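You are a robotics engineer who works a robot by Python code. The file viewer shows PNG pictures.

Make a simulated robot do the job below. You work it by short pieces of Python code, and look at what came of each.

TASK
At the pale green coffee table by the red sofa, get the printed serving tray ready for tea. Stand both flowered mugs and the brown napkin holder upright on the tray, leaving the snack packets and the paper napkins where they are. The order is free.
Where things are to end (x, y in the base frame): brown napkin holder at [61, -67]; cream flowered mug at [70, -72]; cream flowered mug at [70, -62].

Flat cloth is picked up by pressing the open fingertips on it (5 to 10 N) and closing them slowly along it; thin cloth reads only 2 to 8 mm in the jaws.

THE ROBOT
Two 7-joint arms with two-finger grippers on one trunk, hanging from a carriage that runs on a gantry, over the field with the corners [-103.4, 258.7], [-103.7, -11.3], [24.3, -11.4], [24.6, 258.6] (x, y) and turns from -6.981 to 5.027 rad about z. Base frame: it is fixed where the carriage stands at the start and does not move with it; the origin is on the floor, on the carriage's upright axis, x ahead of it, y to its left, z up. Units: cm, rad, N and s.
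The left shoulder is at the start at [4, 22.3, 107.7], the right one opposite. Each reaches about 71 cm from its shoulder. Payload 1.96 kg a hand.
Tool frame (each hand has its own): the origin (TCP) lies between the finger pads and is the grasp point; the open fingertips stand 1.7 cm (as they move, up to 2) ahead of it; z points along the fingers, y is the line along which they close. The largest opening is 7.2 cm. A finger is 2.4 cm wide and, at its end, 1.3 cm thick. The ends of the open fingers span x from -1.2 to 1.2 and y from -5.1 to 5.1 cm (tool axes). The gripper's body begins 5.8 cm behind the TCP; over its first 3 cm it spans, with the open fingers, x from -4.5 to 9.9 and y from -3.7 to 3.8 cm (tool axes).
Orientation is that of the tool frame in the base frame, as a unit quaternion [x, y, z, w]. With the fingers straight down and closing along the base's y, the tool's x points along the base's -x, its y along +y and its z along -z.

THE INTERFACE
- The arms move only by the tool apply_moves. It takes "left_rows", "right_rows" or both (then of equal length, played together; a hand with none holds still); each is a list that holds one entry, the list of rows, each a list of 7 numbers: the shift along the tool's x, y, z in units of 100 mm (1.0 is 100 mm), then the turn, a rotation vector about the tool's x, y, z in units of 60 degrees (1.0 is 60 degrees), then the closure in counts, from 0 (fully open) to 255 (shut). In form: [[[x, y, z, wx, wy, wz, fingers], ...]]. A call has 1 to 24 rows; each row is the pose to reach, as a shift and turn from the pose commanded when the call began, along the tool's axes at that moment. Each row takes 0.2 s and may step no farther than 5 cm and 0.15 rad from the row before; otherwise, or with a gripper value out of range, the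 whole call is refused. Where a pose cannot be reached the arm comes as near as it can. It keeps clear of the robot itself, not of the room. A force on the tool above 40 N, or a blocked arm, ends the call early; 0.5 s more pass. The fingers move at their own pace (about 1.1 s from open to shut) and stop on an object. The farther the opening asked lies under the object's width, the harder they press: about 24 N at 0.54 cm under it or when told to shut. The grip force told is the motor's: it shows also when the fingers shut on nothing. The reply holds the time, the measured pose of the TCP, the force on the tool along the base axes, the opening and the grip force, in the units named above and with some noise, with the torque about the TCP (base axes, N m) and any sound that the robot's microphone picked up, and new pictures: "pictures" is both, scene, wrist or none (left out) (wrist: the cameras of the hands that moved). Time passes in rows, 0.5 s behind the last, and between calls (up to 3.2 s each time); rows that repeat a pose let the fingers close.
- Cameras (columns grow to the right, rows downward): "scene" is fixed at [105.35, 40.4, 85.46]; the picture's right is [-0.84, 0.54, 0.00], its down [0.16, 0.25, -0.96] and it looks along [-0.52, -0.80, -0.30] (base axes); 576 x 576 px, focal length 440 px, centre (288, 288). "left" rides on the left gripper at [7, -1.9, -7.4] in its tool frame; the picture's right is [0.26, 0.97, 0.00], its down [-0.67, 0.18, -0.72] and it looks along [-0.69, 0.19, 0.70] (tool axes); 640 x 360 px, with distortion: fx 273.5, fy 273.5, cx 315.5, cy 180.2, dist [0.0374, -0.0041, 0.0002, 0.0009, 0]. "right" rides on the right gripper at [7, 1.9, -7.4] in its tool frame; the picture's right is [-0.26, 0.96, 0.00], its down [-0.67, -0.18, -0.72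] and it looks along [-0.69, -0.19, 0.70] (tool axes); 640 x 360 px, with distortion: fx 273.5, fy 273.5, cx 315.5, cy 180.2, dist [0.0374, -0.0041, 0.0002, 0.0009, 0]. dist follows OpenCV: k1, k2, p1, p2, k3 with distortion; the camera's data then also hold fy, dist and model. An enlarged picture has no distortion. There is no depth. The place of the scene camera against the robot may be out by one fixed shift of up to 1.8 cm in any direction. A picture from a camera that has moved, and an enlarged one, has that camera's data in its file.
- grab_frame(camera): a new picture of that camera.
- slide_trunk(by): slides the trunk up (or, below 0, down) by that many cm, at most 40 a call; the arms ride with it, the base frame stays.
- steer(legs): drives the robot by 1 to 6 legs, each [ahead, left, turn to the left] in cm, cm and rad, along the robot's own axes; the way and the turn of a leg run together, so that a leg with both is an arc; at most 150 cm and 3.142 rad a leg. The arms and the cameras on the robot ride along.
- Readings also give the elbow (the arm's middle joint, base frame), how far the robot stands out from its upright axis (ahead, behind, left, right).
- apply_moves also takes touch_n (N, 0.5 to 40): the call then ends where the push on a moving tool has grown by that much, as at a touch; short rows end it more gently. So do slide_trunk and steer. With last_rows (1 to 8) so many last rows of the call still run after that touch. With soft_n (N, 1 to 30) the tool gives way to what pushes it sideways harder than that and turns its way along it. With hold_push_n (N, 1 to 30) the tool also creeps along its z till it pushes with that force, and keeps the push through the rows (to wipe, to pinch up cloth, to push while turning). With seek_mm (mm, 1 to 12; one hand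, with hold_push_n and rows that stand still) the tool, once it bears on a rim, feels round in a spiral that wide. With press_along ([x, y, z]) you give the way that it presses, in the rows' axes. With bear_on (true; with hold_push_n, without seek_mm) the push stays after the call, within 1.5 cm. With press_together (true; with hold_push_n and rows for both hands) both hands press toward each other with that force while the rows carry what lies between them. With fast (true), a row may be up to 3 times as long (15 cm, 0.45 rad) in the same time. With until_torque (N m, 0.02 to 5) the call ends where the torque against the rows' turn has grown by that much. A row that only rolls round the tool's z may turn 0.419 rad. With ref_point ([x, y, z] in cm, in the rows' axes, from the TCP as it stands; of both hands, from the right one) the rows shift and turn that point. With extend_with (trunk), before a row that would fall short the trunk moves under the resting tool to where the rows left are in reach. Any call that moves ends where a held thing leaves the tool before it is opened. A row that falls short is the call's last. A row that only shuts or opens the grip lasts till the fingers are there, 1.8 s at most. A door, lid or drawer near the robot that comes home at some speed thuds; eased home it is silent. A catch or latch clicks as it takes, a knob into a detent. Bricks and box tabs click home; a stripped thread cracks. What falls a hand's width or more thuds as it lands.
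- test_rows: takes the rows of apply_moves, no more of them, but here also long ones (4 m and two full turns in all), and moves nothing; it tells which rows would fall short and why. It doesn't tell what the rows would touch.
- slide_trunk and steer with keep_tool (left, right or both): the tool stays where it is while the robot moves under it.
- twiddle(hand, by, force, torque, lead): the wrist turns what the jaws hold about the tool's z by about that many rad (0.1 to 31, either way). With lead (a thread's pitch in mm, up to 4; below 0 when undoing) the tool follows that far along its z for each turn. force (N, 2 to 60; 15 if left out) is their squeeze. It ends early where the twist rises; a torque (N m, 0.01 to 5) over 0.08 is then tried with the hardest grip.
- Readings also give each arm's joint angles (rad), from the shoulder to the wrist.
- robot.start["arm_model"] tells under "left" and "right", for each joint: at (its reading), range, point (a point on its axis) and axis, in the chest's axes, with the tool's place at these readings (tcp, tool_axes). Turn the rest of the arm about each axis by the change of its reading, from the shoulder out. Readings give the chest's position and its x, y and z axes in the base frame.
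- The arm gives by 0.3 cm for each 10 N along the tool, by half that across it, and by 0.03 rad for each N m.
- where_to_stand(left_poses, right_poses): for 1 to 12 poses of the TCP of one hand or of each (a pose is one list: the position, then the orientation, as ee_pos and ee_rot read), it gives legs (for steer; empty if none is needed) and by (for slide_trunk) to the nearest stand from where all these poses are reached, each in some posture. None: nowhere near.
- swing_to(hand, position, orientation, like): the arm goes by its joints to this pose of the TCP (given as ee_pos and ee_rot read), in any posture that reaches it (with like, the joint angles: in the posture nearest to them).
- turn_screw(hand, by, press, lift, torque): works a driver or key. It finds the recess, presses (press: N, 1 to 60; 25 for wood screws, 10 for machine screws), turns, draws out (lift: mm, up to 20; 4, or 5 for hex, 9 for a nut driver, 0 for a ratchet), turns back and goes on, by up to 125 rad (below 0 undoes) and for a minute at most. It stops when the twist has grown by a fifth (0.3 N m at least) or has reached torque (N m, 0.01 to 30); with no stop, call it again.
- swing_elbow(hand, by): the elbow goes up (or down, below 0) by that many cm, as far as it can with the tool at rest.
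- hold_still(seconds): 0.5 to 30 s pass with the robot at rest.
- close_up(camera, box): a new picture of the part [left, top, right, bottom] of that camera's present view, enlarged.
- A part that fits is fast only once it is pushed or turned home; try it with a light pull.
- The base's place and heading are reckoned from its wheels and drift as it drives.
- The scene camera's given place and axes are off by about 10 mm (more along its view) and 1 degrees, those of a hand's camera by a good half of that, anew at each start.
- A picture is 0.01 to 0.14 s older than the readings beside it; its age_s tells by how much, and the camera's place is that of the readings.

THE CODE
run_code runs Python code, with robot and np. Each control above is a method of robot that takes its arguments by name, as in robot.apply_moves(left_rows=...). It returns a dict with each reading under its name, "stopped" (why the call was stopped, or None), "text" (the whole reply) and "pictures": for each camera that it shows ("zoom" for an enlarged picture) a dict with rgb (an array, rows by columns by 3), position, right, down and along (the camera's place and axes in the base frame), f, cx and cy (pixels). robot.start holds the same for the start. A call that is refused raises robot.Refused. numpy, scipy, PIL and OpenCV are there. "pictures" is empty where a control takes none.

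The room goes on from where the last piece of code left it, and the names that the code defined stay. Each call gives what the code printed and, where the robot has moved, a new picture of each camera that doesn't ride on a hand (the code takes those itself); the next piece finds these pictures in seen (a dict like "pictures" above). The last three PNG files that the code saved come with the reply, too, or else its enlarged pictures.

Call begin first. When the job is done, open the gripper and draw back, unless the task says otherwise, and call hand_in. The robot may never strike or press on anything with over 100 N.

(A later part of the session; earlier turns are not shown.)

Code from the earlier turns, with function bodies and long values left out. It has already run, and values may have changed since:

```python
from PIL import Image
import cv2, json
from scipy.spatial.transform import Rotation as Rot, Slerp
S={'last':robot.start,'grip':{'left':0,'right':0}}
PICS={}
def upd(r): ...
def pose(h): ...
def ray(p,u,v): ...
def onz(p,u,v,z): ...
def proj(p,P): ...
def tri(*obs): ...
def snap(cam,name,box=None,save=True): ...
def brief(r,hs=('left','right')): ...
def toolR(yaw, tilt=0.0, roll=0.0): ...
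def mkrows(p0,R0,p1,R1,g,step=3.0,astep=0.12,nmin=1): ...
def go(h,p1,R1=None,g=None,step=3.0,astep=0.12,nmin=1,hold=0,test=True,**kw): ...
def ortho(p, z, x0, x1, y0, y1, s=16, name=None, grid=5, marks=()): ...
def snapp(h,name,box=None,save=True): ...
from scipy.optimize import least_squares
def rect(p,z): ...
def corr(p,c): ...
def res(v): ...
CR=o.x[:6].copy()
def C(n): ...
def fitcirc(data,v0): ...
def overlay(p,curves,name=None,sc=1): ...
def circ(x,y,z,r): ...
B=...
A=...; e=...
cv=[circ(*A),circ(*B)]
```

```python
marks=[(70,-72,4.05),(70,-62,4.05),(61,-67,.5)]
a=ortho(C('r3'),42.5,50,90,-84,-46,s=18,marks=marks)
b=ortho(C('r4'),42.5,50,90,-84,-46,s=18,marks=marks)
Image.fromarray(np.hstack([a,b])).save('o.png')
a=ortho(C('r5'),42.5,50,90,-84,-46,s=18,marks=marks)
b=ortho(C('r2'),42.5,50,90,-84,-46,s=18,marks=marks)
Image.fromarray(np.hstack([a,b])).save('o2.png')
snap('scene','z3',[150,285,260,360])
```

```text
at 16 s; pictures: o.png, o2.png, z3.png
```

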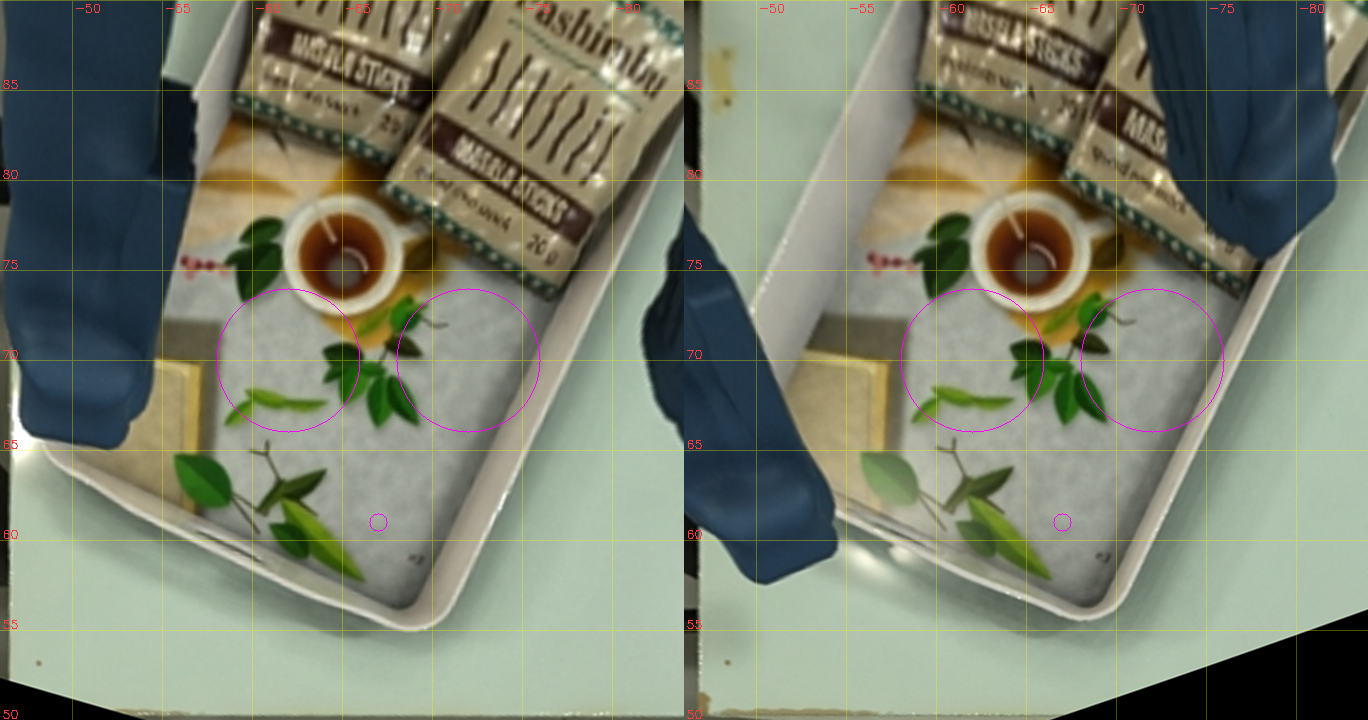

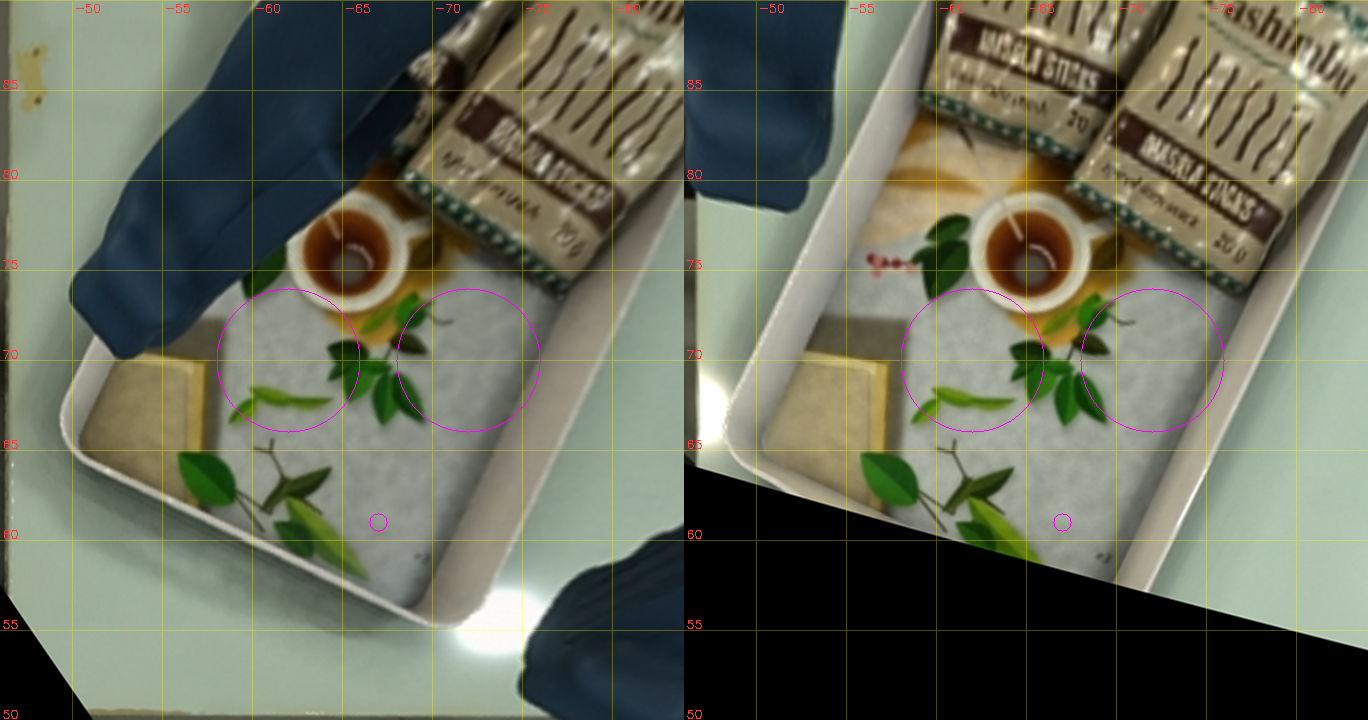

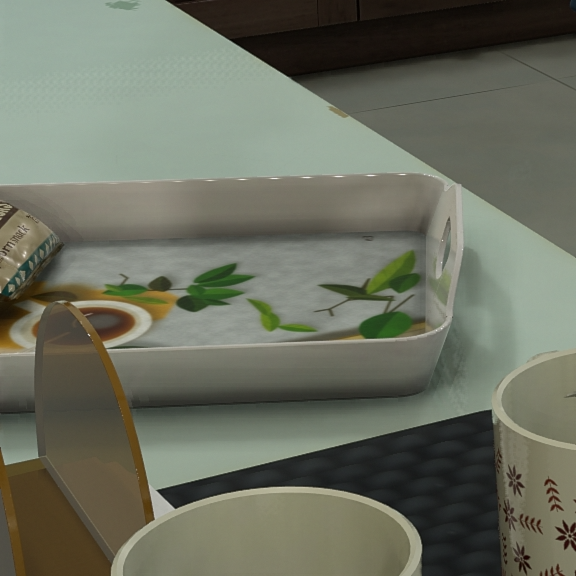

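```python
# holder model fit: two half-ellipse plates
def plate(cx,cy,ang,off,z0,L,H):
    a=np.linspace(0,np.pi,200); d=np.array([-np.sin(ang),np.cos(ang)]); n=np.array([np.cos(ang),np.sin(ang)])
    xy=np.array([cx,cy])+off*n+np.outer(np.cos(a)*L/2,d)
    return np.column_stack([xy,z0+H*np.sin(a)])
def onplane(p,u,v,P0,n):
    o,d=ray(p,u,v); return o+d*((np.array(P0)-o)@n)/(d@n)
c0=np.array([83.96,-42.46,47.04]);c1=np.array([84.4,-27.44,47.08]); d=(c1-c0)/np.linalg.norm(c1-c0); n=np.array([d[1],-d[0],0])
for nm,u,v in [('h1',290,264),('h1',200,243),('h1',400,241),('h1',133,150),('h1',441,165),('h2',154,130),('h2',350,287),('h2',250,253),('m2',39,208)]:
    X=onplane(C(nm),u,v,c0,n); print(nm,round((X-c0)@d,2),round(X[2],2))
for off in (3.5,4,4.5,5):
    print(off,[ (round((X-c0)@d,2),round(X[2],2)) for X in [onplane(C(nm),u,v,c0+off*n,n) for nm,u,v in [('h1',280,326),('h1',136,215),('h2',131,195),('h1',425,235)]]])
print('handle B outer', onz(C('m2'),220,92,52), 'top root',onz(C('m2'),274,113,55), 'crack',onz(C('m2'),391,179,56.45))
print('handle A', tri((C('m2'),366,326),(C('m1'),346,335),(C('r7'),322,251)))
print('packet corner',tri((C('r2'),250,125),(C('r3'),269,192),(C('r4'),222,152)), tri((C('r2'),315,143),(C('r3'),330,213),(C('r4'),277,199)))
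go('left',[47,14,84],toolR(0))
```

```text
h1 7.67 55.99
h1 3.86 55.08
h1 12.4 54.36
h1 0.18 49.38
h1 14.86 49.25
h2 0.62 51.33
h2 11.2 55.08
h2 6.46 55.83
m2 0.91 51.93
3.5 [(np.float64(7.47), np.float64(56.5)), (np.float64(0.26), np.float64(50.23)), (np.float64(0.82), np.float64(52.32)), (np.float64(14.55), np.float64(50.55))]
4 [(np.float64(7.5), np.float64(56.12)), (np.float64(0.16), np.float64(49.74)), (np.float64(0.73), np.float64(51.84)), (np.float64(14.69), np.float64(50.07))]
4.5 [(np.float64(7.52), np.float64(55.74)), (np.float64(0.06), np.float64(49.25)), (np.float64(0.64), np.float64(51.36)), (np.float64(14.84), np.float64(49.59))]
5 [(np.float64(7.54), np.float64(55.36)), (np.float64(-0.04), np.float64(48.77)), (np.float64(0.55), np.float64(50.88)), (np.float64(14.99), np.float64(49.11))]
handle B outer [ 72.56 -26.07  52.  ] top root [ 72.2  -22.25  55.  ] crack [ 75.27 -14.92  56.45]
handle A (array([ 92.29, -13.77,  55.14]), [0.04, 0.06, 0.08])
packet corner (array([ 73.24, -76.75,  42.68]), [0.15, 0.26, 0.16]) (array([ 78.84, -67.06,  43.61]), [0.11, 0.06, 0.05])
Traceback (most recent call last):
  File "code15", line 17, in <module>
    go('left',[47,14,84],toolR(0))
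    ~~^^^^^^^^^^^^^^^^^^^^^^^^^^^^
  File "code6", line 12, in go
    raise RuntimeError('NOT MOVED '+t['text'])
RuntimeError: NOT MOVED left hand would fall short: row 9, 10 (row 9: joint 4, 5 at its end (1 is at the shoulder); short by 2.7 cm and 0.0 rad; the last pose is in reach with the trunk moved by 5.0 cm; with extend_with the robot looks for a place from which the rows are in reach)
at 16 s; pictures: scene
```

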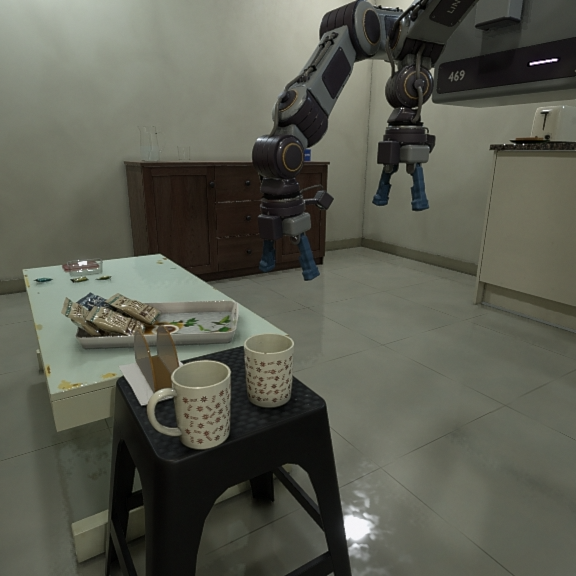

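```python
AM=robot.start['arm_model']
def fk(h,q):
    m=AM[h]; R=np.eye(3); t=np.zeros(3); pts=[]
    for i in range(7):
        a=np.array(m['axis'][i],float); a/=np.linalg.norm(a); p=np.array(m['point'][i],float)
        pts.append(R@p+t)
        Ri=Rot.from_rotvec(a*(q[i]-m['at'][i])).as_matrix()
        t=R@(p-Ri@p)+t; R=R@Ri
    return R@np.array(m['tcp'])+t, R@np.array(m['tool_axes']).T, np.array(pts)
def ik(h,pos,R,stand,q0,wm=0.02):
    x,y,hd,z=stand; Rc=Rot.from_euler('z',hd)
    pc=Rc.inv().apply(np.array(pos,float)-[x,y,z]); Rt=(Rc.inv()*R).as_matrix()
    rg=np.array(AM[h]['range']); mid=rg.mean(1); hw=(rg[:,1]-rg[:,0])/2
    def f(q):
        p,M,_=fk(h,q)
        return np.concatenate([p-pc,30*Rot.from_matrix(M@Rt.T).as_rotvec(),wm*((q-mid)/hw)**3])
    o=least_squares(f,np.clip(q0,rg[:,0]+1e-3,rg[:,1]-1e-3),bounds=(rg[:,0],rg[:,1]),max_nfev=60)
    el=Rc.apply(fk(h,o.x)[2][3])+[x,y,z]
    return o.x,np.linalg.norm(o.fun[:6]),el
q=np.array(S['last']['right_joint angles']); print(q, fk('right',q)[0]+S['last']['chest position'],pose('right')[0])
O=np.array([55.8,-68.6]); U=np.array([np.cos(np.radians(-24.8)),np.sin(np.radians(-24.8))]); V=np.array([-U[1],U[0]])
T=lambda u,v:O+u*U+v*V
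def dirv(a): return np.array([np.cos(np.radians(a)),np.sin(np.radians(a))])
far=T(14.4,4.4); near=T(10.6,13.0); hol=T(3.0,7.9); print(far,near,hol)
for hd,z in [(0.3,70),(0.5,70),(0.5,76)]:
  st=(24,-11.2,hd,z); print('stand',st)
  for nm,p,yaw in [('B',[*(B[:2]+3.8*dirv(230)),54.5],140),('far',[*(far+3.8*dirv(105)),50.5],15),('farhi',[*(far+3.8*dirv(105)),58],15),('A',[*(A[:2]+3.8*dirv(110)),54.5],20),('near',[*(near+3.8*dirv(110)),50.5],20),('H',[84.3,-35,54],90),('Hp',[*hol,50],65)]:
    qq,e,el=ik('right',p,toolR(np.radians(yaw)),st,q); print(nm,qq,round(e,2),el)
```

```text
[ 1.57 -0.28  0.12  0.9   0.18 -0.81 -0.18] [ 67.89 -19.9   68.11] [ 67.94 -20.14  68.07]
[ 70.72 -70.65] [ 70.88 -61.25] [ 61.84 -62.69]
stand (24, -11.2, 0.3, 70)
B [ 2.54 -0.12 -0.17  1.8  -0.26 -0.73 -2.04] 0.0 [ 49.9  -23.82  89.77]
far [ 2.34  0.93 -0.72  0.92 -0.12 -1.08 -0.96] 0.0 [ 51.98 -48.87  78.3 ]
farhi [ 2.49  0.85 -0.89  0.88 -0.29 -1.24 -0.82] 0.0 [ 50.95 -48.16  81.33]
A [ 1.71 -0.09  0.01  0.21 -0.   -1.49  0.04] 0.52 [ 58.61 -21.28  70.87]
near [ 2.4   0.6  -0.87  1.41 -0.36 -0.81 -0.77] 0.0 [ 53.63 -42.59  83.77]
H [ 2.05  0.3  -0.42  0.84 -0.59 -1.13 -1.18] 0.0 [ 58.94 -33.    79.04]
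Hp [ 2.37  0.63 -1.22  1.51 -0.7  -0.67 -1.59] 0.0 [ 53.24 -43.75  83.3 ]
stand (24, -11.2, 0.5, 70)
B [ 2.53 -0.21 -0.6   2.   -0.59 -0.61 -2.  ] 0.0 [ 51.03 -17.48  89.83]
far [ 2.53  1.14 -1.36  0.79 -0.84 -1.   -0.48] 0.0 [ 54.75 -48.04  76.59]
farhi [ 2.79  1.01 -1.44  0.83 -0.71 -1.2  -0.59] 0.0 [ 53.21 -47.39  80.8 ]
A [ 2.06  0.14  0.19  0.88  0.57 -1.13 -0.41] 0.0 [ 60.93 -20.08  79.65]
near [ 2.39  0.71 -1.32  1.43 -0.77 -0.69 -0.64] 0.0 [ 58.48 -39.5   82.7 ]
H [ 2.29  0.42 -0.6   1.23 -0.37 -0.97 -1.45] 0.0 [ 60.56 -30.34  83.56]
Hp [ 2.55  0.81 -1.55  1.52 -0.75 -0.64 -1.68] 0.0 [ 56.02 -42.83  83.14]
stand (24, -11.2, 0.5, 76)
B [ 2.35 -0.19 -0.58  1.99 -0.58 -0.43 -2.  ] 0.0 [ 54.2  -16.29  92.53]
far [ 2.3   1.22 -1.11  0.78 -0.69 -0.91 -0.59] 0.0 [ 55.32 -48.36  79.44]
farhi [ 2.59  1.11 -1.39  0.8  -0.84 -1.03 -0.49] 0.0 [ 54.5  -47.93  83.48]
A [ 1.94  0.16  0.19  0.89  0.46 -1.01 -0.33] 0.0 [ 61.92 -20.09  82.88]
near [ 2.28  0.82 -1.15  1.41 -0.65 -0.59 -0.69] 0.0 [ 59.43 -40.89  85.48]
H [ 2.15  0.46 -0.54  1.21 -0.34 -0.85 -1.47] 0.0 [ 62.19 -30.36  86.42]
Hp [ 2.37  0.94 -1.4   1.47 -0.74 -0.51 -1.66] 0.0 [ 57.37 -44.16  85.15]
at 16 s; pictures: none, as the robot has not moved
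```

```python
go('left',[47,10,78],toolR(0))
go('right',[58,-38,72],toolR(0.3))
r=upd(robot.steer(legs=[[0.35,-0.2,0.5]])); brief(r); print(r['robot x, y, heading'],r['chest position'])
```

```text
t=18.3 stopped=None
 left pos [46.91, 9.93, 78.05] rot [0.001, 1.0, -0.001, 0.0] F [-1.0, 0.3, 0.5] M [0.01, 0.0, -0.03] gap 7.2 gf 0.0 elbow [47.69, 26.26, 114.74]
t=20.2 stopped=None
 right pos [57.92, -37.95, 71.8] rot [-0.149, 0.989, 0.0, -0.005] F [-0.1, 0.7, -0.7] M [-0.01, -0.01, -0.02] gap 7.21 gf 0.1 elbow [51.7, -37.29, 115.91]
t=22.3 stopped=None
 left pos [34.31, 18.75, 78.02] rot [-0.248, 0.969, -0.001, 0.0] F [-0.3, -0.5, 0.4] M [-0.04, 0.01, 0.02] gap 7.2 gf 0.0 elbow [27.2, 33.34, 114.44]
 right pos [67.13, -17.98, 71.83] rot [-0.391, 0.92, 0.0, -0.004] F [0.0, 0.0, 0.9] M [-0.01, 0.02, 0.0] gap 7.21 gf 0.0 elbow [61.47, -20.45, 116.05]
[23.49, -10.87, 0.499] [23.64, -10.97, 107.66]
at 22 s; pictures: scene
```

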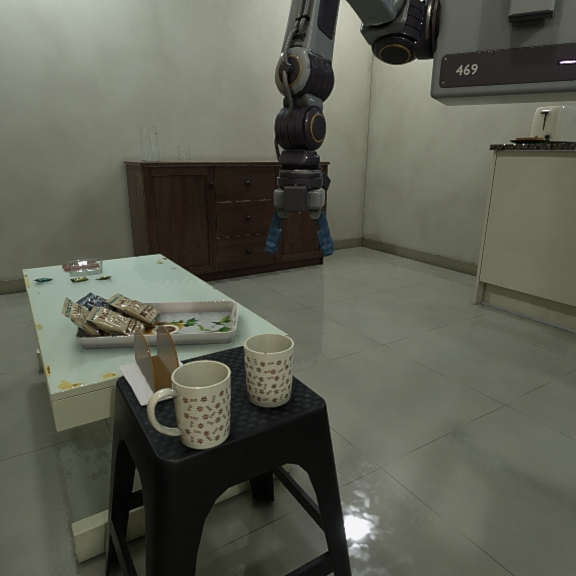

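```python
r=upd(robot.slide_trunk(by=-31,keep_tool='right')); print(r['text'])
snapp('right','r9')
```

```text
clock: 27.4
left_ee_pos: [34.32, 18.66, 47.06]
left_ee_rot: [-0.248, 0.969, -0.001, 0.0]
left_force: [0.7, 0.4, 0.0]
left_moment: [-0.04, 0.02, 0.0]
left_finger_gap: 7.2
left_grasp_force: 0.1
left_joint angles: [1.988, 0.674, 0.705, 2.443, 0.93, 0.204, -0.012]
left_elbow: [27.09, 33.26, 83.57]
right_ee_pos: [67.04, -17.98, 71.87]
right_ee_rot: [-0.391, 0.92, -0.001, -0.004]
right_force: [-0.1, -0.3, 0.2]
right_moment: [-0.01, 0.01, -0.03]
right_finger_gap: 7.21
right_grasp_force: 0.1
right_joint angles: [2.962, -0.077, -0.269, 2.002, -0.213, -0.983, -0.377]
right_elbow: [44.0, -23.9, 102.11]
trunk travel left (down, up): [-9.1, 74.9]
robot x, y, heading: [23.5, -10.87, 0.5]
stands out: [39.4, 9.4, 44.3, 32.4]
chest position: [23.72, -10.9, 76.8]
chest axes: [[0.8758, 0.4826, 0.0], [-0.4826, 0.8758, 0.0001], [0.0001, -0.0001, 1.0]]
at 27 s; pictures: scene, r9.png
```

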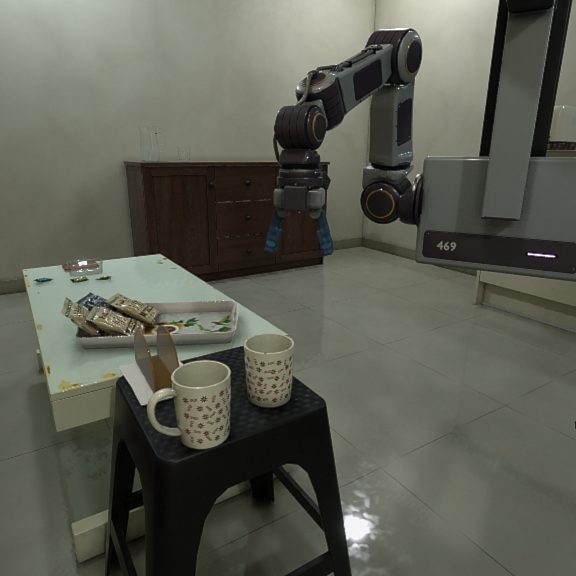

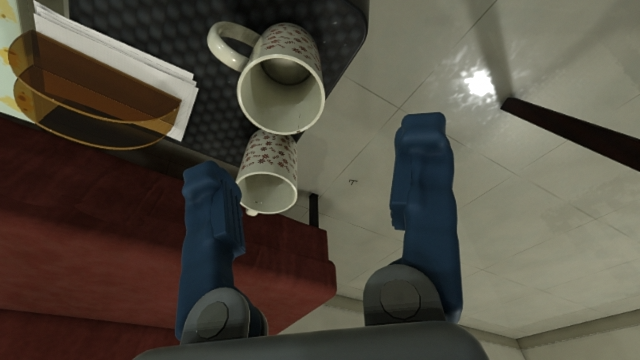

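```python
def refit(p,M,pts_):
    f=lambda v:[np.hypot(*(onz(p,u,w,M[2])[:2]-v))-M[3] for u,w in pts_]
    o=least_squares(f,M[:2]); return o.x,np.abs(o.fun).max()
print('B now',refit(C('r9'),B,[(237,92),(325,98),(280,53),(285,135)]))
gB=np.array([*(B[:2]+3.82*dirv(225)),54.2])
go('right',[gB[0],gB[1],65],toolR(np.radians(90)),g=145)
r=go('right',[gB[0],gB[1],61],toolR(np.radians(135)),hold=2); print(r['right_joint angles'])
snapp('right','g1')
overlay(C('g1'),[circ(*B),circ(*A),np.array([[gB[0],gB[1],61],[gB[0],gB[1],56.45]])],'g1o',sc=2);
```

```text
B now (array([ 72.59, -18.  ]), np.float64(0.0712819301919918))
t=29.3 stopped=None
 right pos [69.99, -20.91, 65.11] rot [-0.707, 0.708, 0.003, 0.0] F [0.1, 0.0, -0.1] M [0.0, 0.01, 0.0] gap 3.05 gf 0.1 elbow [49.05, -21.3, 99.6]
t=31.1 stopped=None
 right pos [70.07, -20.6, 60.93] rot [0.925, -0.38, 0.003, -0.001] F [-1.0, -0.1, 0.0] M [-0.01, 0.01, 0.02] gap 3.05 gf 0.1 elbow [51.24, -18.69, 96.95]
[2.557, -0.145, -0.518, 2.012, -0.475, -0.6, -1.957]
at 31 s; pictures: scene, g1.png, g1o.png
```

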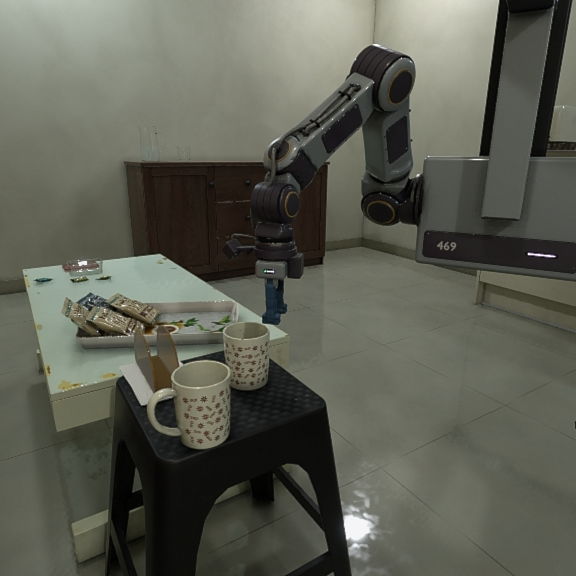

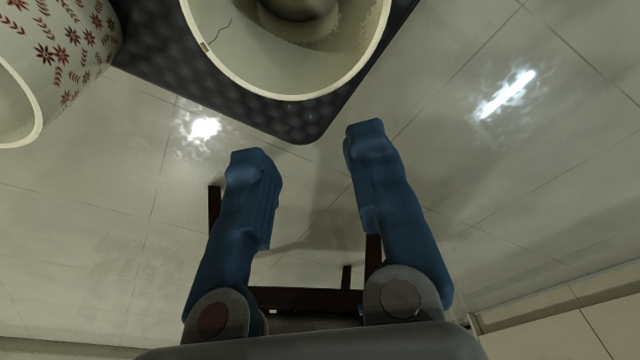

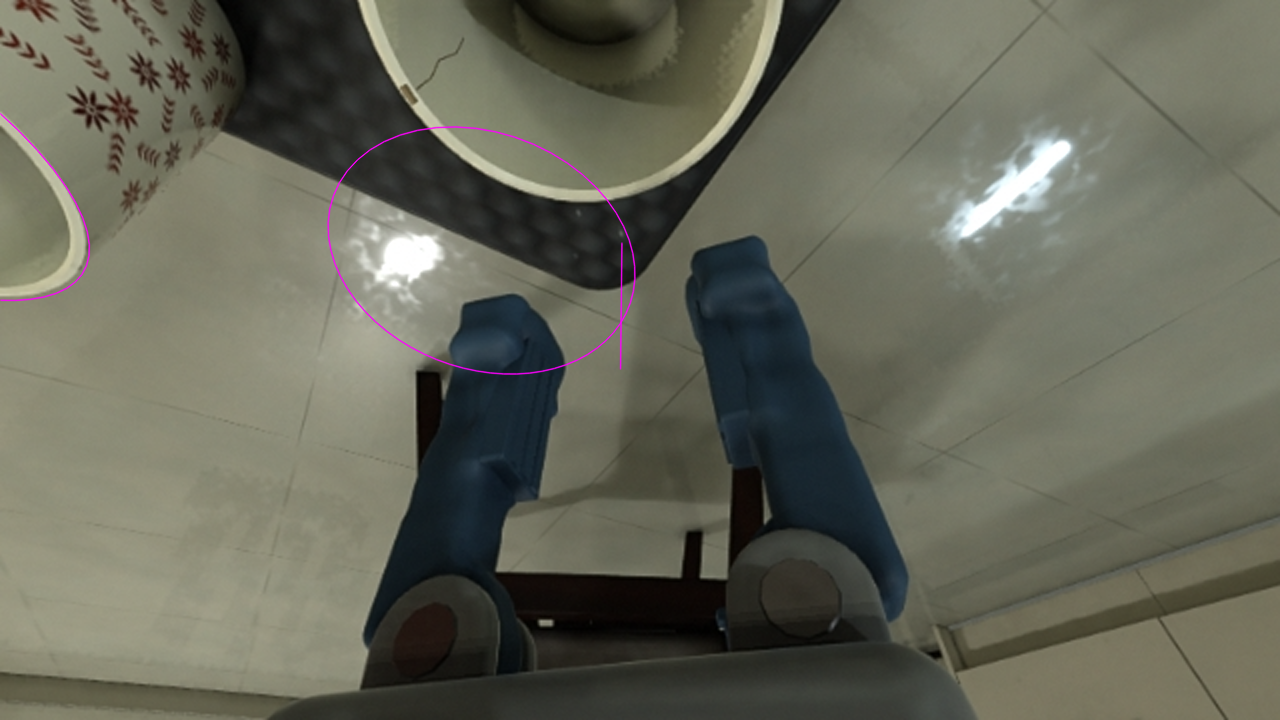

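```python
print(r['text'])
print('B now',refit(C('g1'),B,[(180,0),(204,50),(290,101),(360,70),(391,5)]))
r=go('right',[66,-30,68],toolR(np.radians(50)),hold=2); print(r['text'])
snapp('right','g2'); snap('scene','z4',[100,280,320,460])
```

```text
clock: 31.1
left_ee_pos: [34.32, 18.65, 47.01]
left_ee_rot: [-0.249, 0.968, -0.001, 0.0]
left_force: [-0.6, -0.1, 0.7]
left_mean force: [0.1, 0.27, 0.31]
left_moment: [0.01, 0.0, 0.03]
left_finger_gap: 7.2
left_grasp_force: 0.1
left_joint angles: [1.986, 0.674, 0.705, 2.442, 0.93, 0.206, -0.014]
left_elbow: [27.09, 33.26, 83.57]
right_ee_pos: [70.07, -20.6, 60.93]
right_ee_rot: [0.925, -0.38, 0.003, -0.001]
right_force: [-1.0, -0.1, 0.0]
right_mean force: [0.48, -0.11, -0.29]
right_moment: [-0.01, 0.01, 0.02]
right_finger_gap: 3.05
right_grasp_force: 0.1
right_joint angles: [2.557, -0.145, -0.518, 2.012, -0.475, -0.6, -1.957]
right_elbow: [51.24, -18.69, 96.95]
right joints allow a turn about the tool's z of: [5.411, -1.222]
trunk travel left (down, up): [-9.1, 74.9]
robot x, y, heading: [23.5, -10.87, 0.5]
stands out: [40.1, 9.4, 44.3, 40.9]
chest position: [23.72, -10.91, 76.81]
chest axes: [[0.8758, 0.4826, 0.0], [-0.4826, 0.8758, 0.0], [0.0, 0.0, 1.0]]
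B now (array([ 73.32, -24.86]), np.float64(0.03498896011495045))
t=34.2 stopped=None
 right pos [65.97, -29.96, 68.04] rot [-0.419, 0.908, -0.003, -0.003] F [-0.2, 1.0, 0.5] M [-0.02, -0.02, -0.01] gap 3.05 gf 0.0 elbow [45.36, -22.92, 101.4]
clock: 34.2
left_ee_pos: [34.32, 18.64, 47.01]
left_ee_rot: [-0.249, 0.968, -0.001, 0.0]
left_force: [0.1, -1.2, -0.3]
left_mean force: [0.04, -0.2, -0.09]
left_moment: [-0.02, -0.02, 0.0]
left_finger_gap: 7.2
left_grasp_force: 0.0
left_joint angles: [1.991, 0.674, 0.707, 2.445, 0.932, 0.202, -0.012]
left_elbow: [27.28, 33.52, 83.45]
right_ee_pos: [65.97, -29.96, 68.04]
right_ee_rot: [-0.419, 0.908, -0.003, -0.003]
right_force: [-0.2, 1.0, 0.5]
right_mean force: [-0.34, -0.38, 0.53]
right_moment: [-0.02, -0.02, -0.01]
right_finger_gap: 3.05
right_grasp_force: 0.0
right_joint angles: [2.861, -0.129, -0.778, 2.189, -0.405, -0.796, -0.81]
right_elbow: [45.36, -22.92, 101.4]
right joints allow a turn about the tool's z of: [3.84, -2.269]
trunk travel left (down, up): [-9.1, 74.9]
robot x, y, heading: [23.5, -10.87, 0.5]
stands out: [32.6, 9.4, 44.3, 41.6]
chest position: [23.84, -10.87, 76.78]
chest axes: [[0.8758, 0.4826, -0.0001], [-0.4826, 0.8758, 0.0], [0.0001, 0.0, 1.0]]
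at 34 s; pictures: scene, g2.png, z4.png
```

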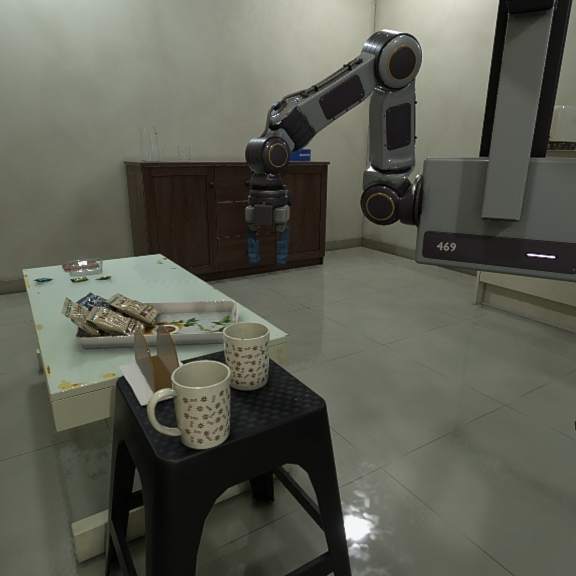

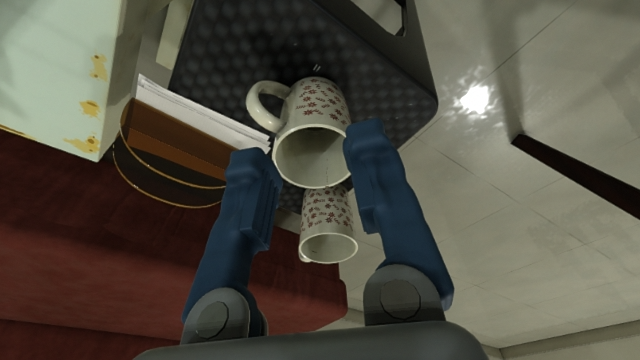

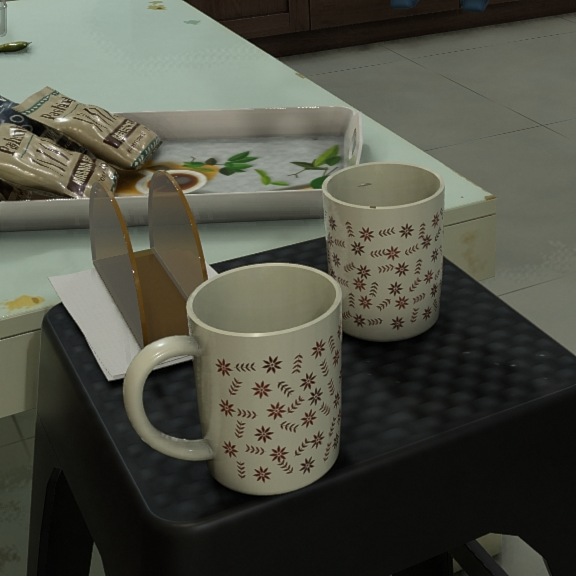

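```python
B=np.array([73.32,-24.86,56.45,4.03])
print('handle',onz(C('g2'),246,100,52),'crack',onz(C('g1'),204,47,56.45))
overlay(C('g2'),[circ(*B),circ(*A),np.array([c0,c1])],'g2o',sc=2)
gB=np.array([*(B[:2]+3.82*dirv(222)),54.2])
go('right',[gB[0],gB[1],65],toolR(np.radians(132)))
r=go('right',[gB[0],gB[1],61],toolR(np.radians(132)),hold=2)
snapp('right','g1')
overlay(C('g1'),[circ(*B),circ(*A),np.array([[gB[0],gB[1],61],[gB[0],gB[1],56.45]])],'g1o',sc=2);
```

```text
handle [ 73.81 -32.13  52.  ] crack [ 75.7  -21.72  56.45]
t=37.1 stopped=None
 right pos [70.57, -27.52, 65.02] rot [0.915, -0.403, -0.001, 0.0] F [-0.2, 0.0, -0.6] M [-0.02, -0.01, -0.01] gap 3.05 gf 0.1 elbow [50.71, -20.45, 98.37]
t=37.9 stopped=None
 right pos [70.52, -27.27, 60.99] rot [0.913, -0.407, 0.0, -0.005] F [0.1, -0.5, 0.0] M [0.01, -0.01, -0.02] gap 3.05 gf 0.0 elbow [52.73, -19.82, 96.59]
at 38 s; pictures: scene, g2o.png, g1.png, g1o.png
```

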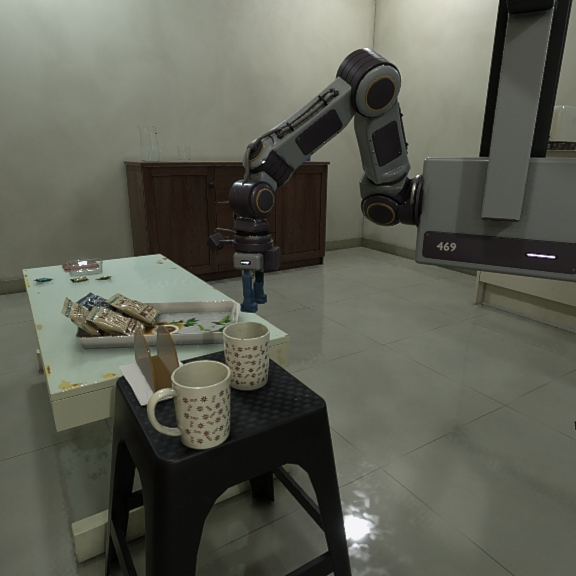

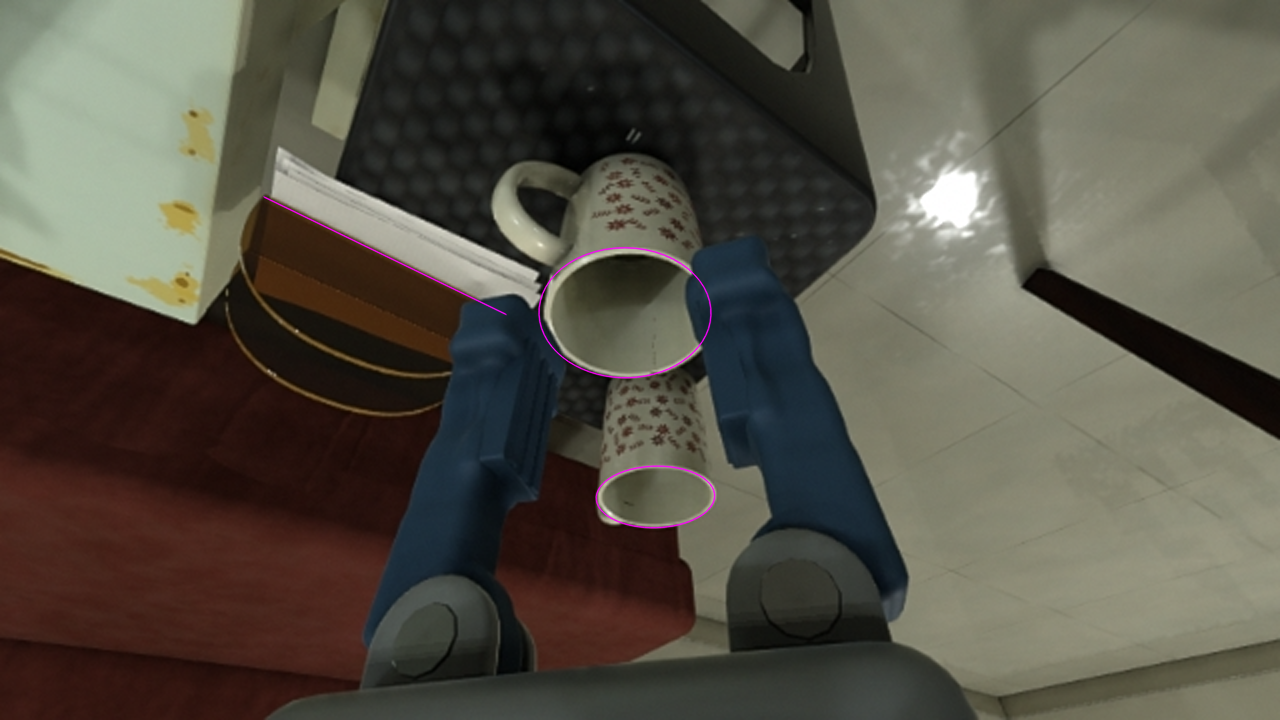

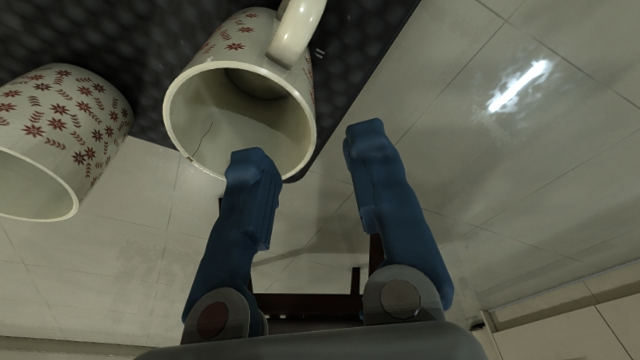

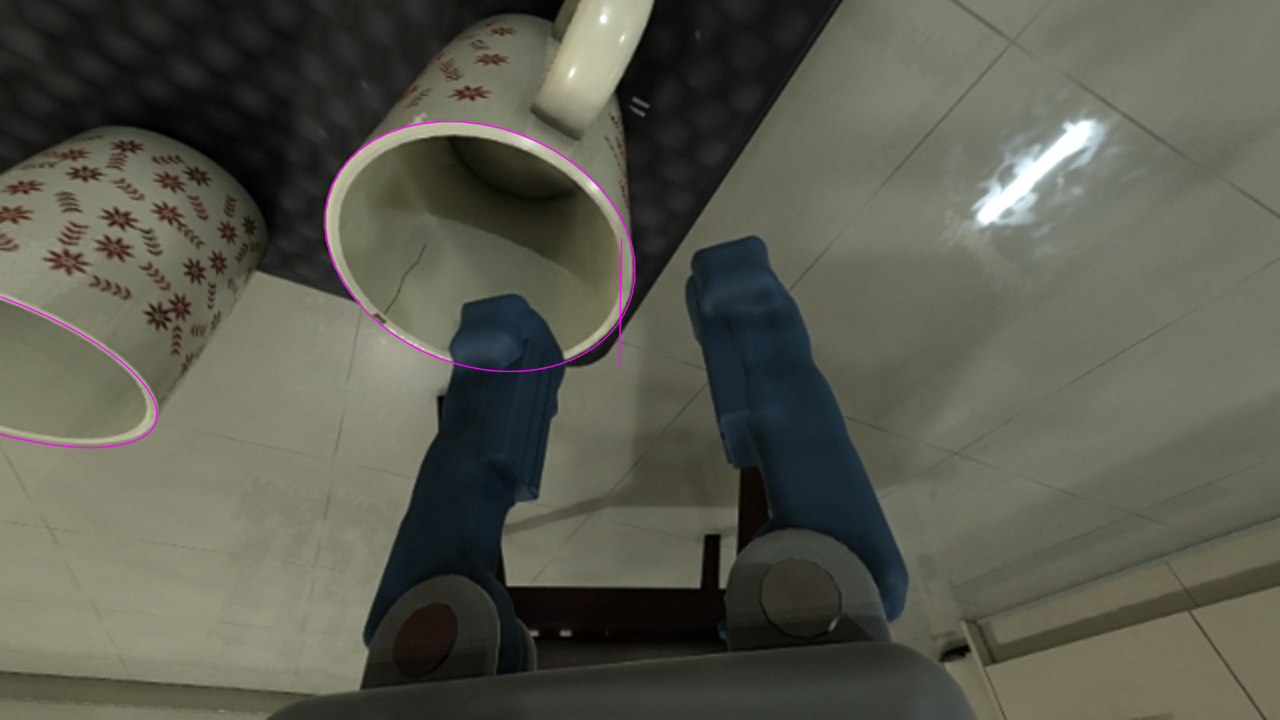

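```python
r=go('right',gB,toolR(np.radians(132)),step=1.0,hold=2,touch_n=4)
snapp('right','g3')
overlay(C('g3'),[circ(*B)],'g3o',sc=2); snap('scene','z4',[190,270,310,400]);
```

```text
t=41.2 stopped=None
 right pos [70.47, -27.52, 54.18] rot [0.913, -0.408, -0.001, 0.0] F [-0.2, -0.8, -0.2] M [-0.01, -0.01, -0.03] gap 3.05 gf 0.1 elbow [56.65, -19.44, 92.89]
at 41 s; pictures: scene, g3.png, g3o.png, z4.png
```

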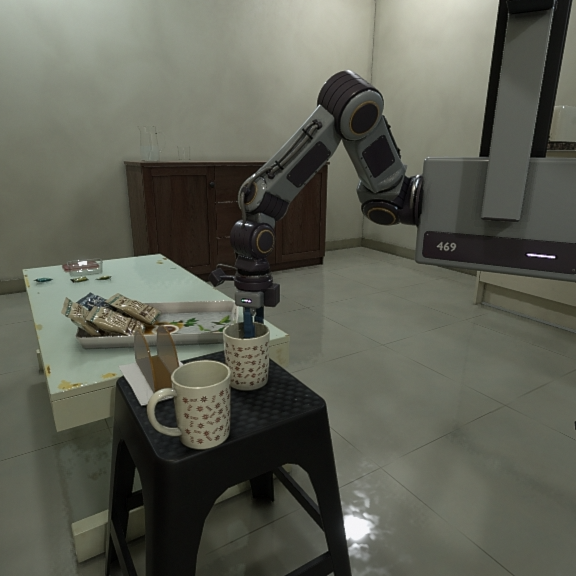

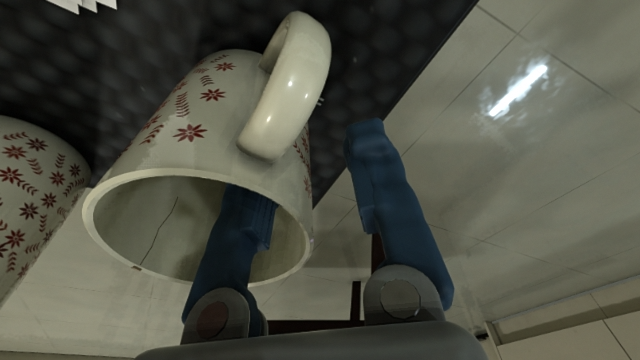

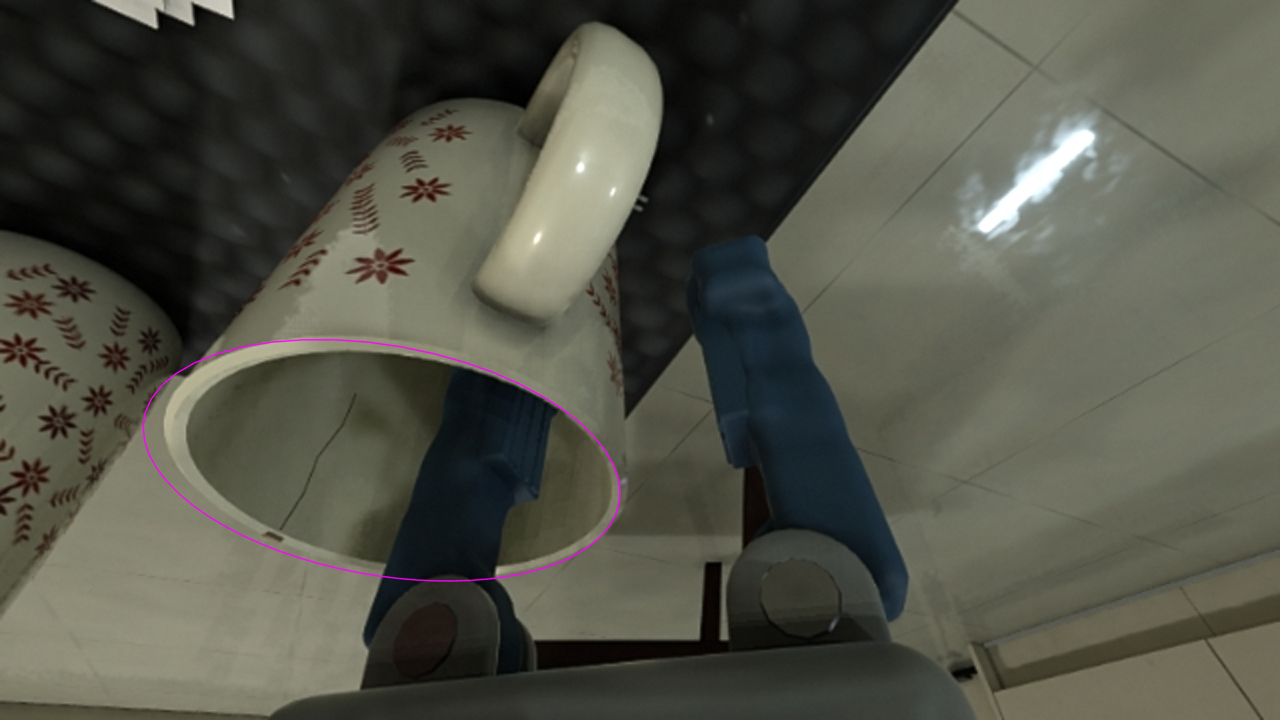

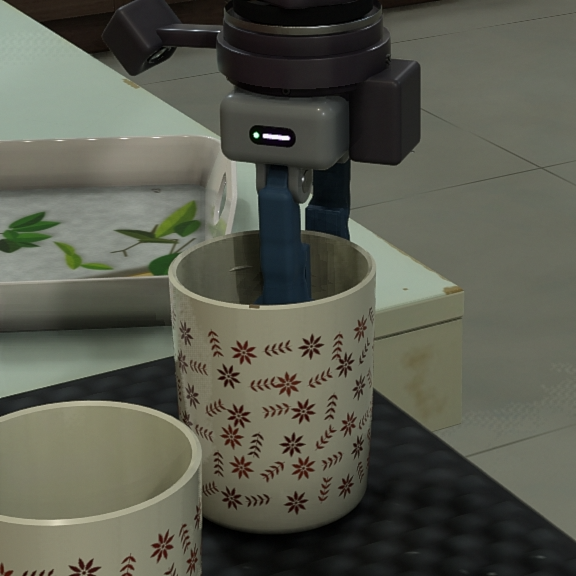

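```python
def grip(h,gs):
    r=upd(robot.apply_moves(**{h+'_rows':[[[0,0,0,0,0,0,g] for g in gs]]})); S['grip'][h]=gs[-1]; brief(r,(h,)); return r
def mean(h='right',t=1.5):
    r=upd(robot.hold_still(seconds=t)); print('meanF',r[h+'_mean force'] if h+'_mean force' in r else r[h+'_force'],'M',r[h+'_moment'],'pos',r[h+'_ee_pos'],r[h+'_ee_rot'],'gap',r[h+'_finger_gap']); return r
def rel(h,d,n=1,hold=0,g=None,**kw):
    p0,R0=pose(h); return go(h,p0+np.array(d,float),R0,g=g,nmin=n,hold=hold,**kw)
mean()
grip('right',[170,195,215,230,245,255,255,255])
mean(); snapp('right','g4',save=False)
rel('right',[0,0,2],n=5,hold=2); mean()
snapp('right','g5'); snap('scene','z4',[190,270,310,400]);
Image.fromarray(np.vstack([PICS['g4']['rgb'],PICS['g5']['rgb']])).save('g5.png')
```

```text
meanF [0.01, -0.15, -0.14] M [0.02, -0.03, -0.01] pos [70.47, -27.53, 54.2] [0.913, -0.408, -0.001, -0.001] gap 3.05
t=45.3 stopped=None
 right pos [70.48, -27.48, 54.17] rot [0.913, -0.407, -0.001, 0.004] F [-0.9, -0.1, -0.1] M [0.02, -0.03, 0.0] gap 0.29 gf 21.5 elbow [56.58, -19.42, 92.85]
meanF [-0.05, 0.67, 0.08] M [0.0, -0.01, -0.01] pos [70.48, -27.48, 54.16] [0.913, -0.407, -0.001, 0.004] gap 0.29
t=48.4 stopped=None
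 right pos [70.22, -27.43, 55.95] rot [0.913, -0.407, -0.002, 0.004] F [-1.6, -0.3, -2.6] M [-0.06, 0.06, -0.03] gap 0.32 gf 20.9 elbow [55.51, -19.56, 94.25]
meanF [0.22, 0.01, -2.58] M [-0.02, 0.01, -0.01] pos [70.23, -27.43, 55.95] [0.913, -0.407, -0.002, 0.004] gap 0.32
at 50 s; pictures: scene, z4.png, g5.png
```

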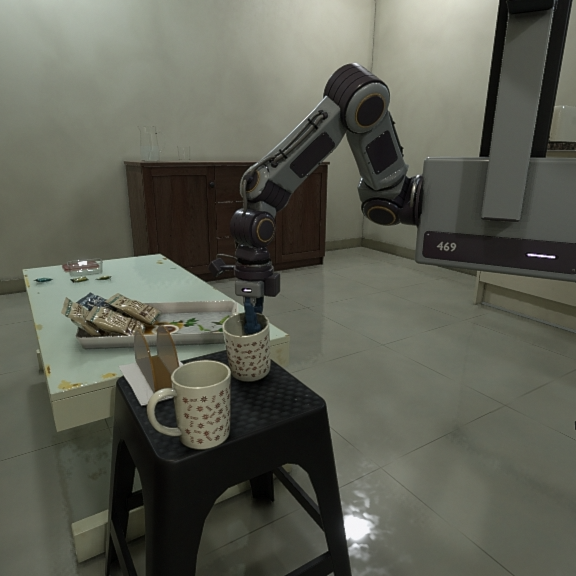

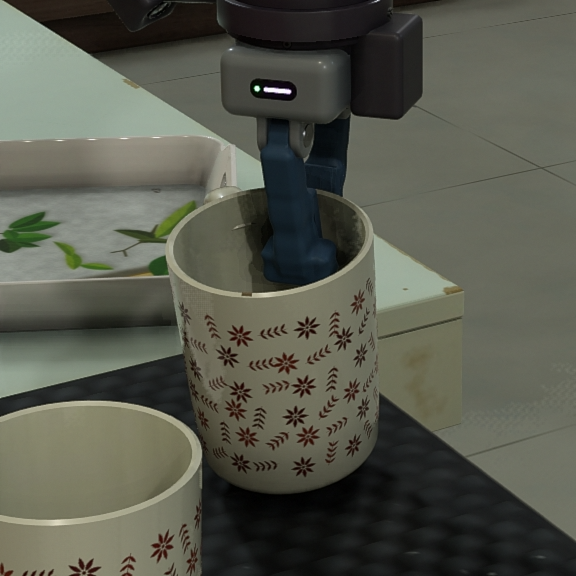

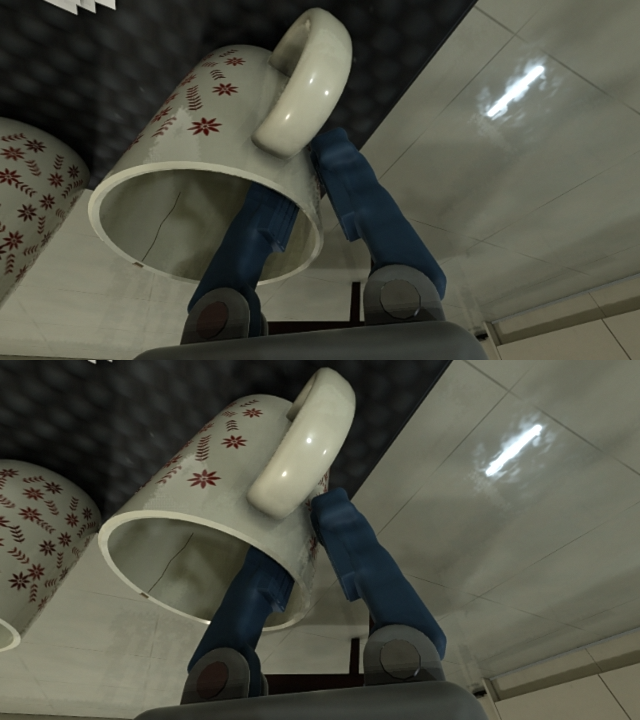

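```python
from scipy.optimize import minimize
from scipy.ndimage import map_coordinates, gaussian_filter
def circ3(c,nrm,r,N=120):
    nrm=np.array(nrm,float)/np.linalg.norm(nrm); a=np.cross([0,1,0],nrm); a/=np.linalg.norm(a); b=np.cross(nrm,a)
    t=np.linspace(0,2*np.pi,N); return np.array(c)+r*(np.outer(np.cos(t),a)+np.outer(np.sin(t),b))
def fitrim(p,pts_,v0,r=None):
    def f(v):
        nrm=np.array([v[3],v[4],1.]); nrm/=np.linalg.norm(nrm)
        uv=proj(p,circ3(v[:3],nrm,r,1500))
        return [np.min(np.linalg.norm(uv-q_,axis=1)) for q_ in np.array(pts_,float)]
    def f2(v):
        nrm=np.array([v[3],v[4],1.]); nrm/=np.linalg.norm(nrm)
        return [np.linalg.norm(onplane(p,u,w,v[:3],nrm)-v[:3])-r for u,w in pts_]
    o=least_squares(f2,v0); return o.x,np.abs(o.fun).max()
snapp('right','g6',[60,0,380,300])
im=cv2.resize(PICS['g5']['rgb'][120:300,80:340],None,fx=4,fy=4,interpolation=cv2.INTER_CUBIC); Image.fromarray(im).save('a.png')
im=cv2.resize(PICS['g3']['rgb'][120:300,70:330],None,fx=4,fy=4,interpolation=cv2.INTER_CUBIC); Image.fromarray(im).save('b.png')
```

```text
at 50 s; pictures: g6.png, a.png, b.png
```

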